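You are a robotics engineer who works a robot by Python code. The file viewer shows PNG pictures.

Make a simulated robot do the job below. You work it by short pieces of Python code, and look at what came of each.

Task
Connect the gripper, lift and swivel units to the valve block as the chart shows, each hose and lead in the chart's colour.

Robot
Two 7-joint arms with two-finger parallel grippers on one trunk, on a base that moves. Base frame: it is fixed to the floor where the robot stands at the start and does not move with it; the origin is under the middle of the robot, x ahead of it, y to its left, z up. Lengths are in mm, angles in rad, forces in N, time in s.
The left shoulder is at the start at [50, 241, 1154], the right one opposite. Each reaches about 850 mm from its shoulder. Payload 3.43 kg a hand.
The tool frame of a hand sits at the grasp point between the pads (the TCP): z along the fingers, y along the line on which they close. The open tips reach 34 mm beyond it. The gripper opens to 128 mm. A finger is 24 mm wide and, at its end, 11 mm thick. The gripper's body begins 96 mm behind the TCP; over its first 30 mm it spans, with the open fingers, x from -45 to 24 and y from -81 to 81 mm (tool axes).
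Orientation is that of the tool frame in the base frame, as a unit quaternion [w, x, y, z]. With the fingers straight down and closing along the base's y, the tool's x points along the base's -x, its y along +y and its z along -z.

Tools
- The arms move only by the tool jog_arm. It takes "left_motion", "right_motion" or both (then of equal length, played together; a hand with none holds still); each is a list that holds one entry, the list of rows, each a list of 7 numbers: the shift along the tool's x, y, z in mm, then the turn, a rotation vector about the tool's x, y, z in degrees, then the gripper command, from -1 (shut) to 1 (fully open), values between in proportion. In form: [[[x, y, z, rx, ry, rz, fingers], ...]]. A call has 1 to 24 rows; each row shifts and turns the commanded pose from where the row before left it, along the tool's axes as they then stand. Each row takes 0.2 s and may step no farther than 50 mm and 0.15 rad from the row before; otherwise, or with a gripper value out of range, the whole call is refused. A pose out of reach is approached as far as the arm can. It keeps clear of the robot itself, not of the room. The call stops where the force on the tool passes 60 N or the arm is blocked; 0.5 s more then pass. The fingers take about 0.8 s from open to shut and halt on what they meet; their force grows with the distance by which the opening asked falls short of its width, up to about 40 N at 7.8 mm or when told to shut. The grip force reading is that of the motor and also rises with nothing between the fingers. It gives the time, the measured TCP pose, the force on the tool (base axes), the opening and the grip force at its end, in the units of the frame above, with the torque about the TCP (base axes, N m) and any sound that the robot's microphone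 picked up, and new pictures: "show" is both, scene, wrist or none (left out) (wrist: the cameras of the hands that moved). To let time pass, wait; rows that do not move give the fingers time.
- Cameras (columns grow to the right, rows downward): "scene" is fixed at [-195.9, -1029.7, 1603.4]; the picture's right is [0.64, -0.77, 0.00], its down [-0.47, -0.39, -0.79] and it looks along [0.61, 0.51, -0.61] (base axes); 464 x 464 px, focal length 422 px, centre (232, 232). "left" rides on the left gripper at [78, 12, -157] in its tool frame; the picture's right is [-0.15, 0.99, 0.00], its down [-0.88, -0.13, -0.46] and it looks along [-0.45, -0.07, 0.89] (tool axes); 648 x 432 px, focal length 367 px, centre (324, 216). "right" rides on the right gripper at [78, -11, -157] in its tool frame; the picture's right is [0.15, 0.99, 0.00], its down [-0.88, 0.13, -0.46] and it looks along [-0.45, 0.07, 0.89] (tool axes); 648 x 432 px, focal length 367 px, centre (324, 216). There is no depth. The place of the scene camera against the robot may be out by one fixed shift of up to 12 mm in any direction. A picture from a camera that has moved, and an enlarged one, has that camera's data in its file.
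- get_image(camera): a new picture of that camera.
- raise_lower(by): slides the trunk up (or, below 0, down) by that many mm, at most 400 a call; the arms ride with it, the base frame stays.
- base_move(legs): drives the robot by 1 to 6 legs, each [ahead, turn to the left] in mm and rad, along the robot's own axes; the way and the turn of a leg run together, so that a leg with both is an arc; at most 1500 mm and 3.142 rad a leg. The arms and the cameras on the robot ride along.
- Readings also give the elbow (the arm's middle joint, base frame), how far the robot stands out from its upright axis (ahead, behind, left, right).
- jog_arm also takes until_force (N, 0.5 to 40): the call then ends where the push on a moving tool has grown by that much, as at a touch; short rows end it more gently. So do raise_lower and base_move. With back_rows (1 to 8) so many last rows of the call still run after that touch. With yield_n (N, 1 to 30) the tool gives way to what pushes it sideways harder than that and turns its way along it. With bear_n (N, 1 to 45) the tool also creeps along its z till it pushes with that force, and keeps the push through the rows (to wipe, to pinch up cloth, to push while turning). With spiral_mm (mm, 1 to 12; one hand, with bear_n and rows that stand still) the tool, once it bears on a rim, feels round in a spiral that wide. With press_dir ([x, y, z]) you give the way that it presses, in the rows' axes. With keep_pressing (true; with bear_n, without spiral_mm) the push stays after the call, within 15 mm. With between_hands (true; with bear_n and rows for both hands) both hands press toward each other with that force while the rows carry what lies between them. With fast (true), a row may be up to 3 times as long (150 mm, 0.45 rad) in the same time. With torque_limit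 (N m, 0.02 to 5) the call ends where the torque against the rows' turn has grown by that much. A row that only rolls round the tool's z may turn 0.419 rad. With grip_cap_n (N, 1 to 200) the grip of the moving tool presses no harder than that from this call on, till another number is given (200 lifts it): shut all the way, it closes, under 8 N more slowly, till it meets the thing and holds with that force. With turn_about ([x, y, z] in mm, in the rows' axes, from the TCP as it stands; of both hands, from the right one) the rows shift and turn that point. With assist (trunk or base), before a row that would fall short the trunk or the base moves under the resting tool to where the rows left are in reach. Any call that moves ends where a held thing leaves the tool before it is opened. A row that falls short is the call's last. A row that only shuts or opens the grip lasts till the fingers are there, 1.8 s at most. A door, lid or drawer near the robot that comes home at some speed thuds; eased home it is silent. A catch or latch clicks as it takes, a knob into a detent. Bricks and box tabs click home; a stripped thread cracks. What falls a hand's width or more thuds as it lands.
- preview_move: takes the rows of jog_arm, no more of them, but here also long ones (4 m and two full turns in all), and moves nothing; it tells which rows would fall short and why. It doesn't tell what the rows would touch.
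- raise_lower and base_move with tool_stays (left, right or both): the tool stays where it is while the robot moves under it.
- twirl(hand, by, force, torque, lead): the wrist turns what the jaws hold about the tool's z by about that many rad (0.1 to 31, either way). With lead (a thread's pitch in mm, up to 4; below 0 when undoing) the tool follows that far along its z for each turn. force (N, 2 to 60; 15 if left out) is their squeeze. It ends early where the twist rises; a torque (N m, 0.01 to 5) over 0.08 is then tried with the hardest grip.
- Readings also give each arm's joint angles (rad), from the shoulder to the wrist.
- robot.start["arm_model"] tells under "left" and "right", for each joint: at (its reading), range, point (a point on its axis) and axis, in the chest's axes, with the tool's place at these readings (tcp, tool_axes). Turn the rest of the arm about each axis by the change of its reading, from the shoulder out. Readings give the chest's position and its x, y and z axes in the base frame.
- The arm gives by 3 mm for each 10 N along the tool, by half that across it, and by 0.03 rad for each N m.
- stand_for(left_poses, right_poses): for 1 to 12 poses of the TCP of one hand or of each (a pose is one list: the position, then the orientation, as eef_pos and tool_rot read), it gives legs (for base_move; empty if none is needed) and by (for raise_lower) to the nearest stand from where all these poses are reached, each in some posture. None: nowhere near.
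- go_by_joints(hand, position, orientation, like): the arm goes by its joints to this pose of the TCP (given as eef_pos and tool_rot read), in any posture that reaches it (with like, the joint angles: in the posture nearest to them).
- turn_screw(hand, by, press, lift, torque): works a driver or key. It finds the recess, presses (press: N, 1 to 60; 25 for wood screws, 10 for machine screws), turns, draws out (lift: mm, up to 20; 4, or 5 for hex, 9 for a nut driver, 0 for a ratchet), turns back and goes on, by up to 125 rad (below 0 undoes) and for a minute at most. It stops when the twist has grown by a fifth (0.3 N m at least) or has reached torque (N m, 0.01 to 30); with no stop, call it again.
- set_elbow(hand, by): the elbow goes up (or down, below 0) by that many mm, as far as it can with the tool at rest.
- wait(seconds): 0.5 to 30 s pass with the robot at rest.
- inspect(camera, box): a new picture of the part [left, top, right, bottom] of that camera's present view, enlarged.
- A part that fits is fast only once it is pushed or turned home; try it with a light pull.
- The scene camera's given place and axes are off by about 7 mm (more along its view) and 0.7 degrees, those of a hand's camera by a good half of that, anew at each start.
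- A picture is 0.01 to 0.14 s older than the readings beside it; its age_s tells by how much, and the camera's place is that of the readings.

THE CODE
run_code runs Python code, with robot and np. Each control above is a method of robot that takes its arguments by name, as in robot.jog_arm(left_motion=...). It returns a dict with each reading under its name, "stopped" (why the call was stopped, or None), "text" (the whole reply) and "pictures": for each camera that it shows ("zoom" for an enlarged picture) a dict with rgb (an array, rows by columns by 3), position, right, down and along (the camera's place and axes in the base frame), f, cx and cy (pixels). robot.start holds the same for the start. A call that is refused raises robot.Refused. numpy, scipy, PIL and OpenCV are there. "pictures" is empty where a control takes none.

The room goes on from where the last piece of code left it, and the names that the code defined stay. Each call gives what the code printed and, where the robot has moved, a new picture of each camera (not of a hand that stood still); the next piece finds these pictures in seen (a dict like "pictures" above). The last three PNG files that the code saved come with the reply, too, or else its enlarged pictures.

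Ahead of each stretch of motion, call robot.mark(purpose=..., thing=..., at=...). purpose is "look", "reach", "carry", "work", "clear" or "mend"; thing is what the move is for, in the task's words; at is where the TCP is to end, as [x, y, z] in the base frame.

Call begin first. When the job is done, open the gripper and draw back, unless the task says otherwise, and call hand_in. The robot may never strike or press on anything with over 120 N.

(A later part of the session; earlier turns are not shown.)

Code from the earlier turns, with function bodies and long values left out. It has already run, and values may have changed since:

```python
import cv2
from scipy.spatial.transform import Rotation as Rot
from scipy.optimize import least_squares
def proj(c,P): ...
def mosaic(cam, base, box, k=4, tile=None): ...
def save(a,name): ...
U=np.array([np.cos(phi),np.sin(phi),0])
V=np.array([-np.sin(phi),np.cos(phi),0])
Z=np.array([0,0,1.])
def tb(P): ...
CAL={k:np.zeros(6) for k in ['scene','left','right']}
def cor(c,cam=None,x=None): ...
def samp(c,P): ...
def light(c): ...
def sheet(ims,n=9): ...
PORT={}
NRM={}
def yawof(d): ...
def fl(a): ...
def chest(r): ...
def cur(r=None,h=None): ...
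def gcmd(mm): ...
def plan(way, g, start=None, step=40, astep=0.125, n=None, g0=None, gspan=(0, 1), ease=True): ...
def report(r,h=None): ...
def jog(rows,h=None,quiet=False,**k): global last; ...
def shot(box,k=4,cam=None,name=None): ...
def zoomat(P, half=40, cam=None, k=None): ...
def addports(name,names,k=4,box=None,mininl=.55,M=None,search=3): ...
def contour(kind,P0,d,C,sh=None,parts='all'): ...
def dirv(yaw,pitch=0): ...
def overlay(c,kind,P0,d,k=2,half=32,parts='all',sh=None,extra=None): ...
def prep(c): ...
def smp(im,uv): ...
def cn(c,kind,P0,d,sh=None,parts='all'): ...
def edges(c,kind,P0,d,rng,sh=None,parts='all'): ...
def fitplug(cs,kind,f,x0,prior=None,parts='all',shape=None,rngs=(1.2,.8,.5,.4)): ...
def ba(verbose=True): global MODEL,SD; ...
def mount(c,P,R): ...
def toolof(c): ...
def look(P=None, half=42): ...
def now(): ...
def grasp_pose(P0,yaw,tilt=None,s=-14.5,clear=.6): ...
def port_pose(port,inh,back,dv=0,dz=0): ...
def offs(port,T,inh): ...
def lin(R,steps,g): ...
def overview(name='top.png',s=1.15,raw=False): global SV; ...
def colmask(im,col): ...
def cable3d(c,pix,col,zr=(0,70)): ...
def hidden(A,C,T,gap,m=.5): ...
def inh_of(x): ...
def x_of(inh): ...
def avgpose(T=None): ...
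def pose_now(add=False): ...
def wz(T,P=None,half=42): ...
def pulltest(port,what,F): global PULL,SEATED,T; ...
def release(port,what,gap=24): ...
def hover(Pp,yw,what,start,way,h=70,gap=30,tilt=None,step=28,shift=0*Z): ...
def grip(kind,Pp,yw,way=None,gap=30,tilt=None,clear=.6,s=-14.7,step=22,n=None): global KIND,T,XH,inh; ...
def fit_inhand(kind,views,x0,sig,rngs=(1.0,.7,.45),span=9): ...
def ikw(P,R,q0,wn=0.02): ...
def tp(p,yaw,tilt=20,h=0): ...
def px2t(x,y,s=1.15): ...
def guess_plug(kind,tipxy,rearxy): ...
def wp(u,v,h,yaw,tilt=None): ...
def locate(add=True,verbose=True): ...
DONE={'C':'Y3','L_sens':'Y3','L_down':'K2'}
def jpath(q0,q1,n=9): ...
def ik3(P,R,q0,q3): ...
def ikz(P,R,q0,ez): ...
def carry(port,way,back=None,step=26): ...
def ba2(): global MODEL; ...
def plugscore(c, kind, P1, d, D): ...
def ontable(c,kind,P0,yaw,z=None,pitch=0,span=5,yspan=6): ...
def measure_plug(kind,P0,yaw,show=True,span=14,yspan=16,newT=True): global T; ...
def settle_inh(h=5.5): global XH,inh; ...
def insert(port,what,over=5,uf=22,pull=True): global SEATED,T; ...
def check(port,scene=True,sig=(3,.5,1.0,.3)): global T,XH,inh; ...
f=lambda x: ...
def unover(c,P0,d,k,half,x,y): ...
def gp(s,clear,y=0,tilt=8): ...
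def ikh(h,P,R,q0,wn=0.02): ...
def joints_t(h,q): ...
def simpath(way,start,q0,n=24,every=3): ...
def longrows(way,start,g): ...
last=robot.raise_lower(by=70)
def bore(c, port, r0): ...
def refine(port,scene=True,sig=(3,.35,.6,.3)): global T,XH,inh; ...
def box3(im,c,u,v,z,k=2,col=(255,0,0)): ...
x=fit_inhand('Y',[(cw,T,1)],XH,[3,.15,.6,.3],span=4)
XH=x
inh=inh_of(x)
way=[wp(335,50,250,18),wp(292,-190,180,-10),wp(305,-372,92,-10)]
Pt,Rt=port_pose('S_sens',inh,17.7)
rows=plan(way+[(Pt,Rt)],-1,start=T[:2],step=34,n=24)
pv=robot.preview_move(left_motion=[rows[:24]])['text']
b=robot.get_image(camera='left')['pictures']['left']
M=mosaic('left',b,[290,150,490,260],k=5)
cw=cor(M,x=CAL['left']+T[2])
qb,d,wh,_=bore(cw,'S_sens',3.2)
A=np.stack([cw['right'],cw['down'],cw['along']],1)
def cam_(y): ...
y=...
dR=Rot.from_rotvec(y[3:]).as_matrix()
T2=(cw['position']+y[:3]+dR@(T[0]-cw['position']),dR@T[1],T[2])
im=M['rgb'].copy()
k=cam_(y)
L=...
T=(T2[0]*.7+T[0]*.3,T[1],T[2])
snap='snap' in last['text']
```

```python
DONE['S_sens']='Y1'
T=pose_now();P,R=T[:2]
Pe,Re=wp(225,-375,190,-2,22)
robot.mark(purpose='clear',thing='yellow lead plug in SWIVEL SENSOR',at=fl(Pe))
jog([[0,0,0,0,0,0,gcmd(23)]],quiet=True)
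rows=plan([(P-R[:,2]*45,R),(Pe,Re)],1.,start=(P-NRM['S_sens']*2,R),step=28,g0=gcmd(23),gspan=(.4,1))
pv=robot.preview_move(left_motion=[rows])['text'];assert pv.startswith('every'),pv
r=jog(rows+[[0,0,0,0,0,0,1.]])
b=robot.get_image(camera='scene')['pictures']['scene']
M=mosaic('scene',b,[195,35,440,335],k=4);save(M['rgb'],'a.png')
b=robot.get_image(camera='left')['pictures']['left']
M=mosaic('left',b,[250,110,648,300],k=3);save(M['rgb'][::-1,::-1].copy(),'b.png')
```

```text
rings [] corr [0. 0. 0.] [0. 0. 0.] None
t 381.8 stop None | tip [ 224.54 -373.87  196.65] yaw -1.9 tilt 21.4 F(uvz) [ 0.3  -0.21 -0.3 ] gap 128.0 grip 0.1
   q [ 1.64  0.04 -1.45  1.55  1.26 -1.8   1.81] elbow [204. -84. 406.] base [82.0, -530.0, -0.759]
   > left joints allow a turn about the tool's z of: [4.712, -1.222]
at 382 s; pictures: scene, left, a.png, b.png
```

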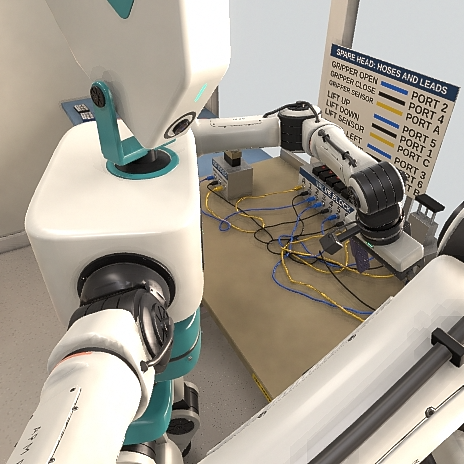

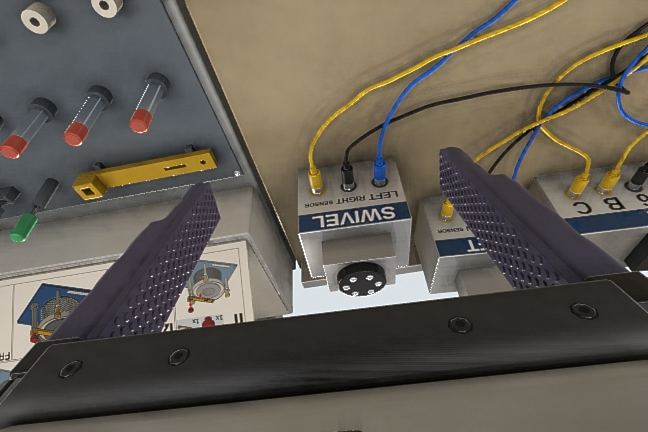

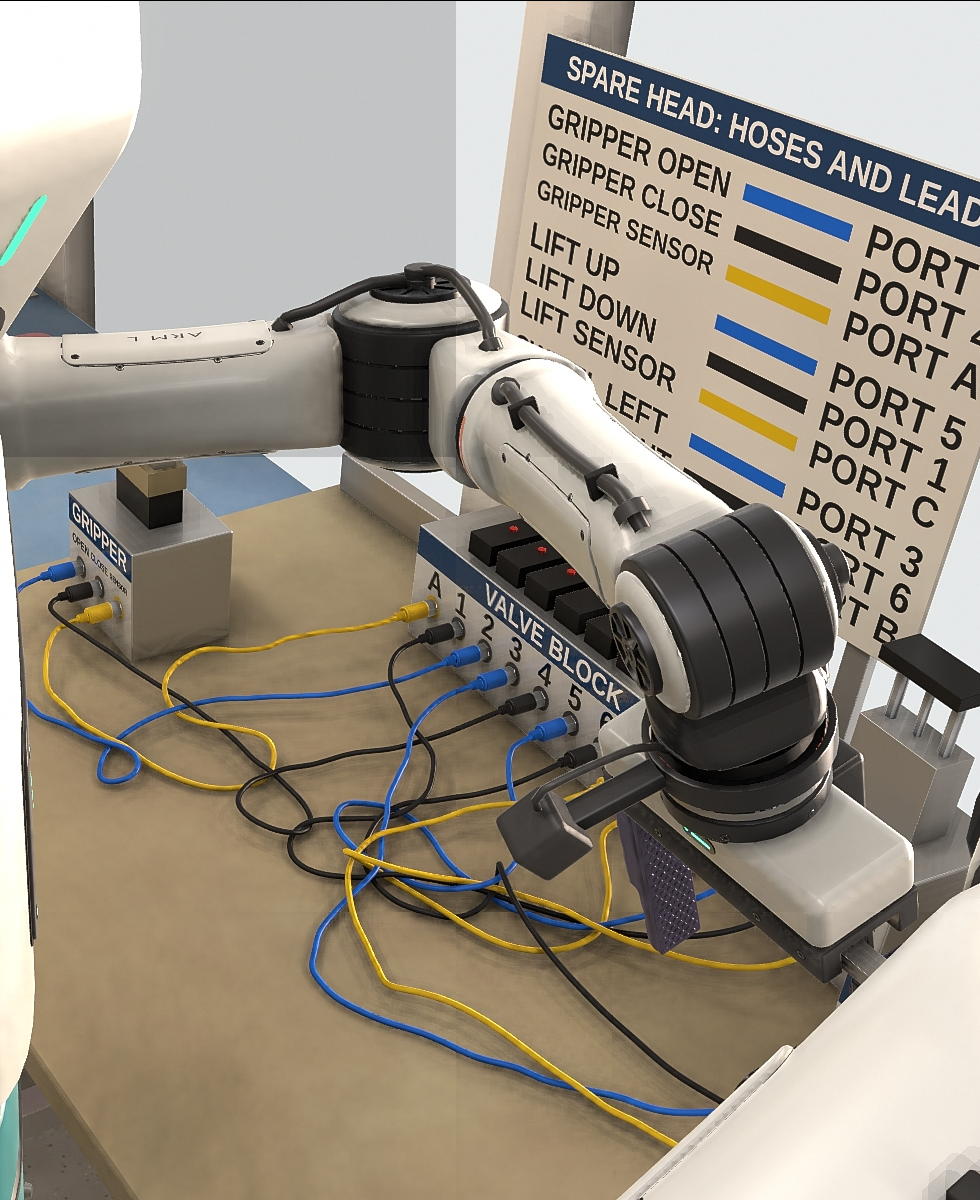

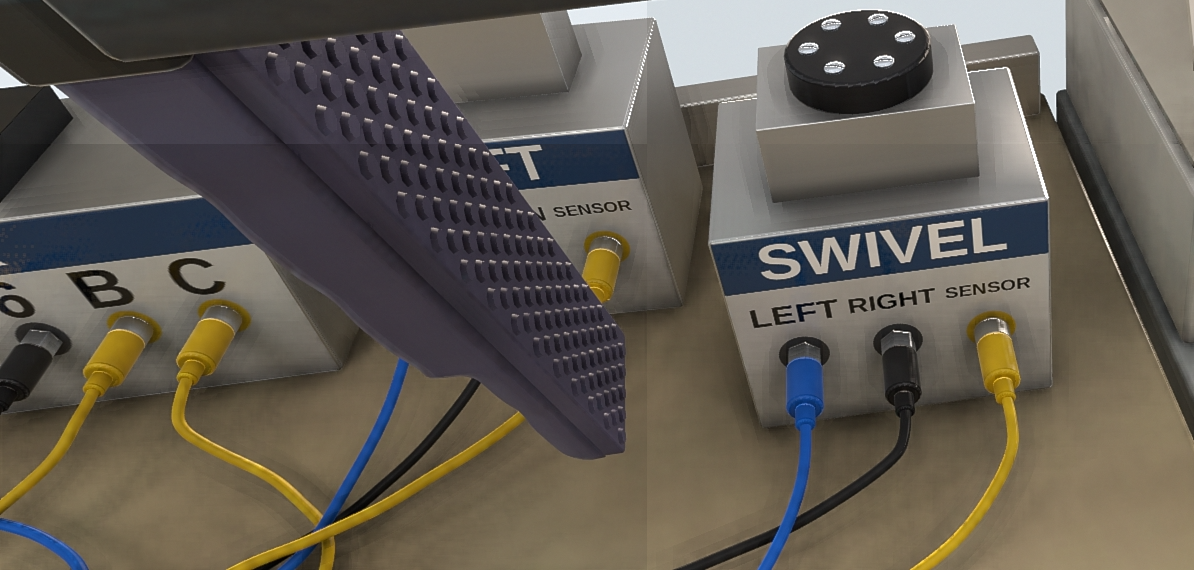

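```python
b=robot.get_image(camera='scene')['pictures']['scene']
M1=mosaic('scene',b,[198,165,240,200],k=6);M2=mosaic('scene',b,[288,170,350,232],k=6)
f=lambda im,k:cv2.resize((255*(im/255.)**.75).astype(np.uint8),None,fx=k,fy=k,interpolation=cv2.INTER_CUBIC)
save(f(M1['rgb'],2.5),'a.png');save(f(M2['rgb'],2.2),'b.png')
M3=mosaic('scene',b,[250,205,340,275],k=6);save(f(M3['rgb'],2),'c.png')
print(DONE,len(DONE))
```

```text
{'C': 'Y3', 'L_sens': 'Y3', 'L_down': 'K2', '6': 'K1', 'A': 'Y2', 'G_sens': 'Y2', '4': 'K3', 'G_open': 'B1', '2': 'B1', '1': 'K2', 'G_close': 'K3', 'L_up': 'B2', '5': 'B2', 'S_right': 'K1', '3': 'B3', 'S_left': 'B3', 'B': 'Y1', 'S_sens': 'Y1'} 18
at 382 s; pictures: a.png, b.png, c.png
```

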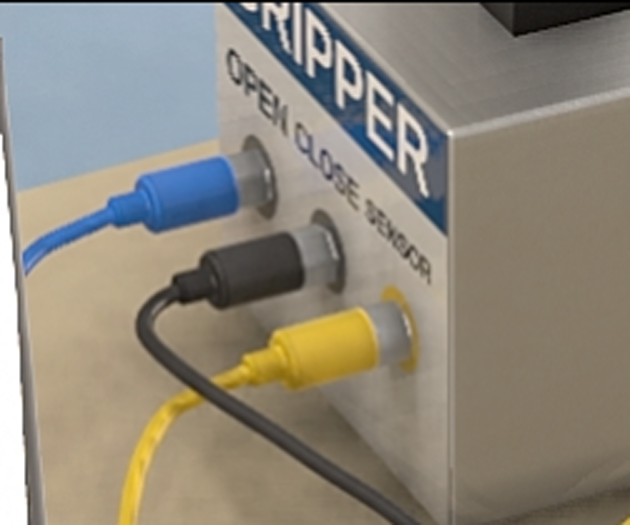

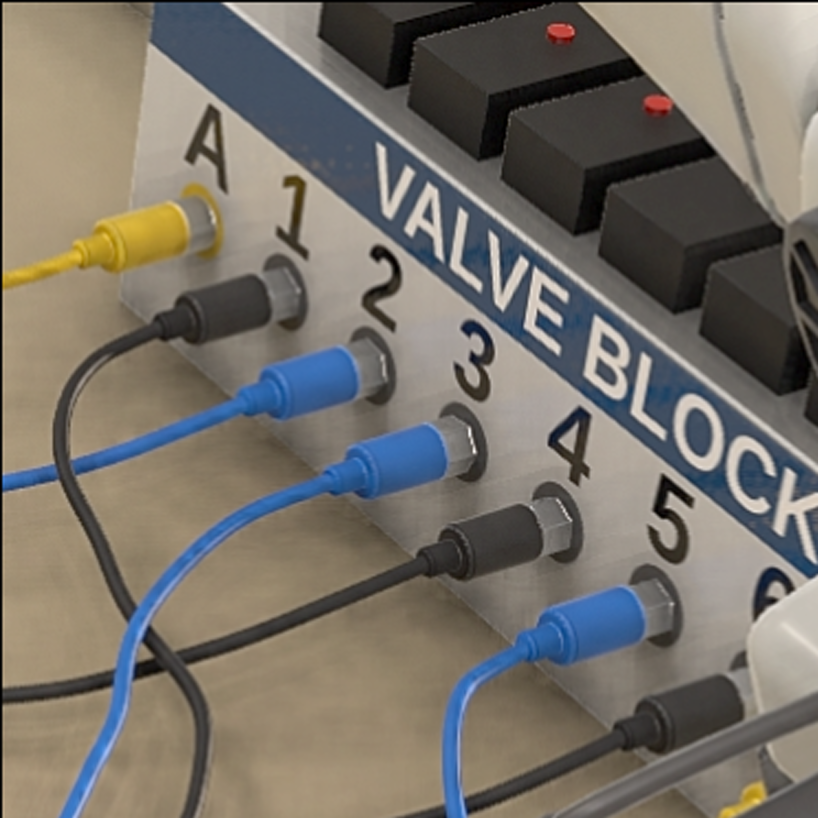

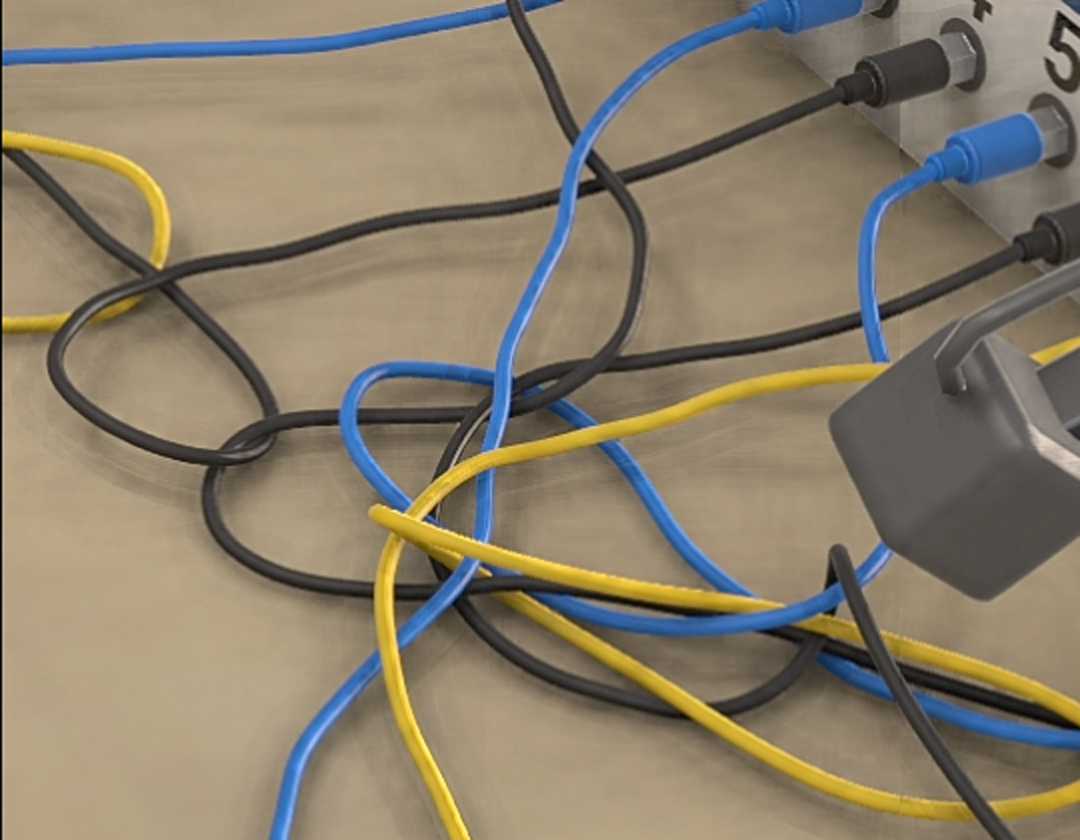

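Request:
hand_in()

```text
Handed in.
```

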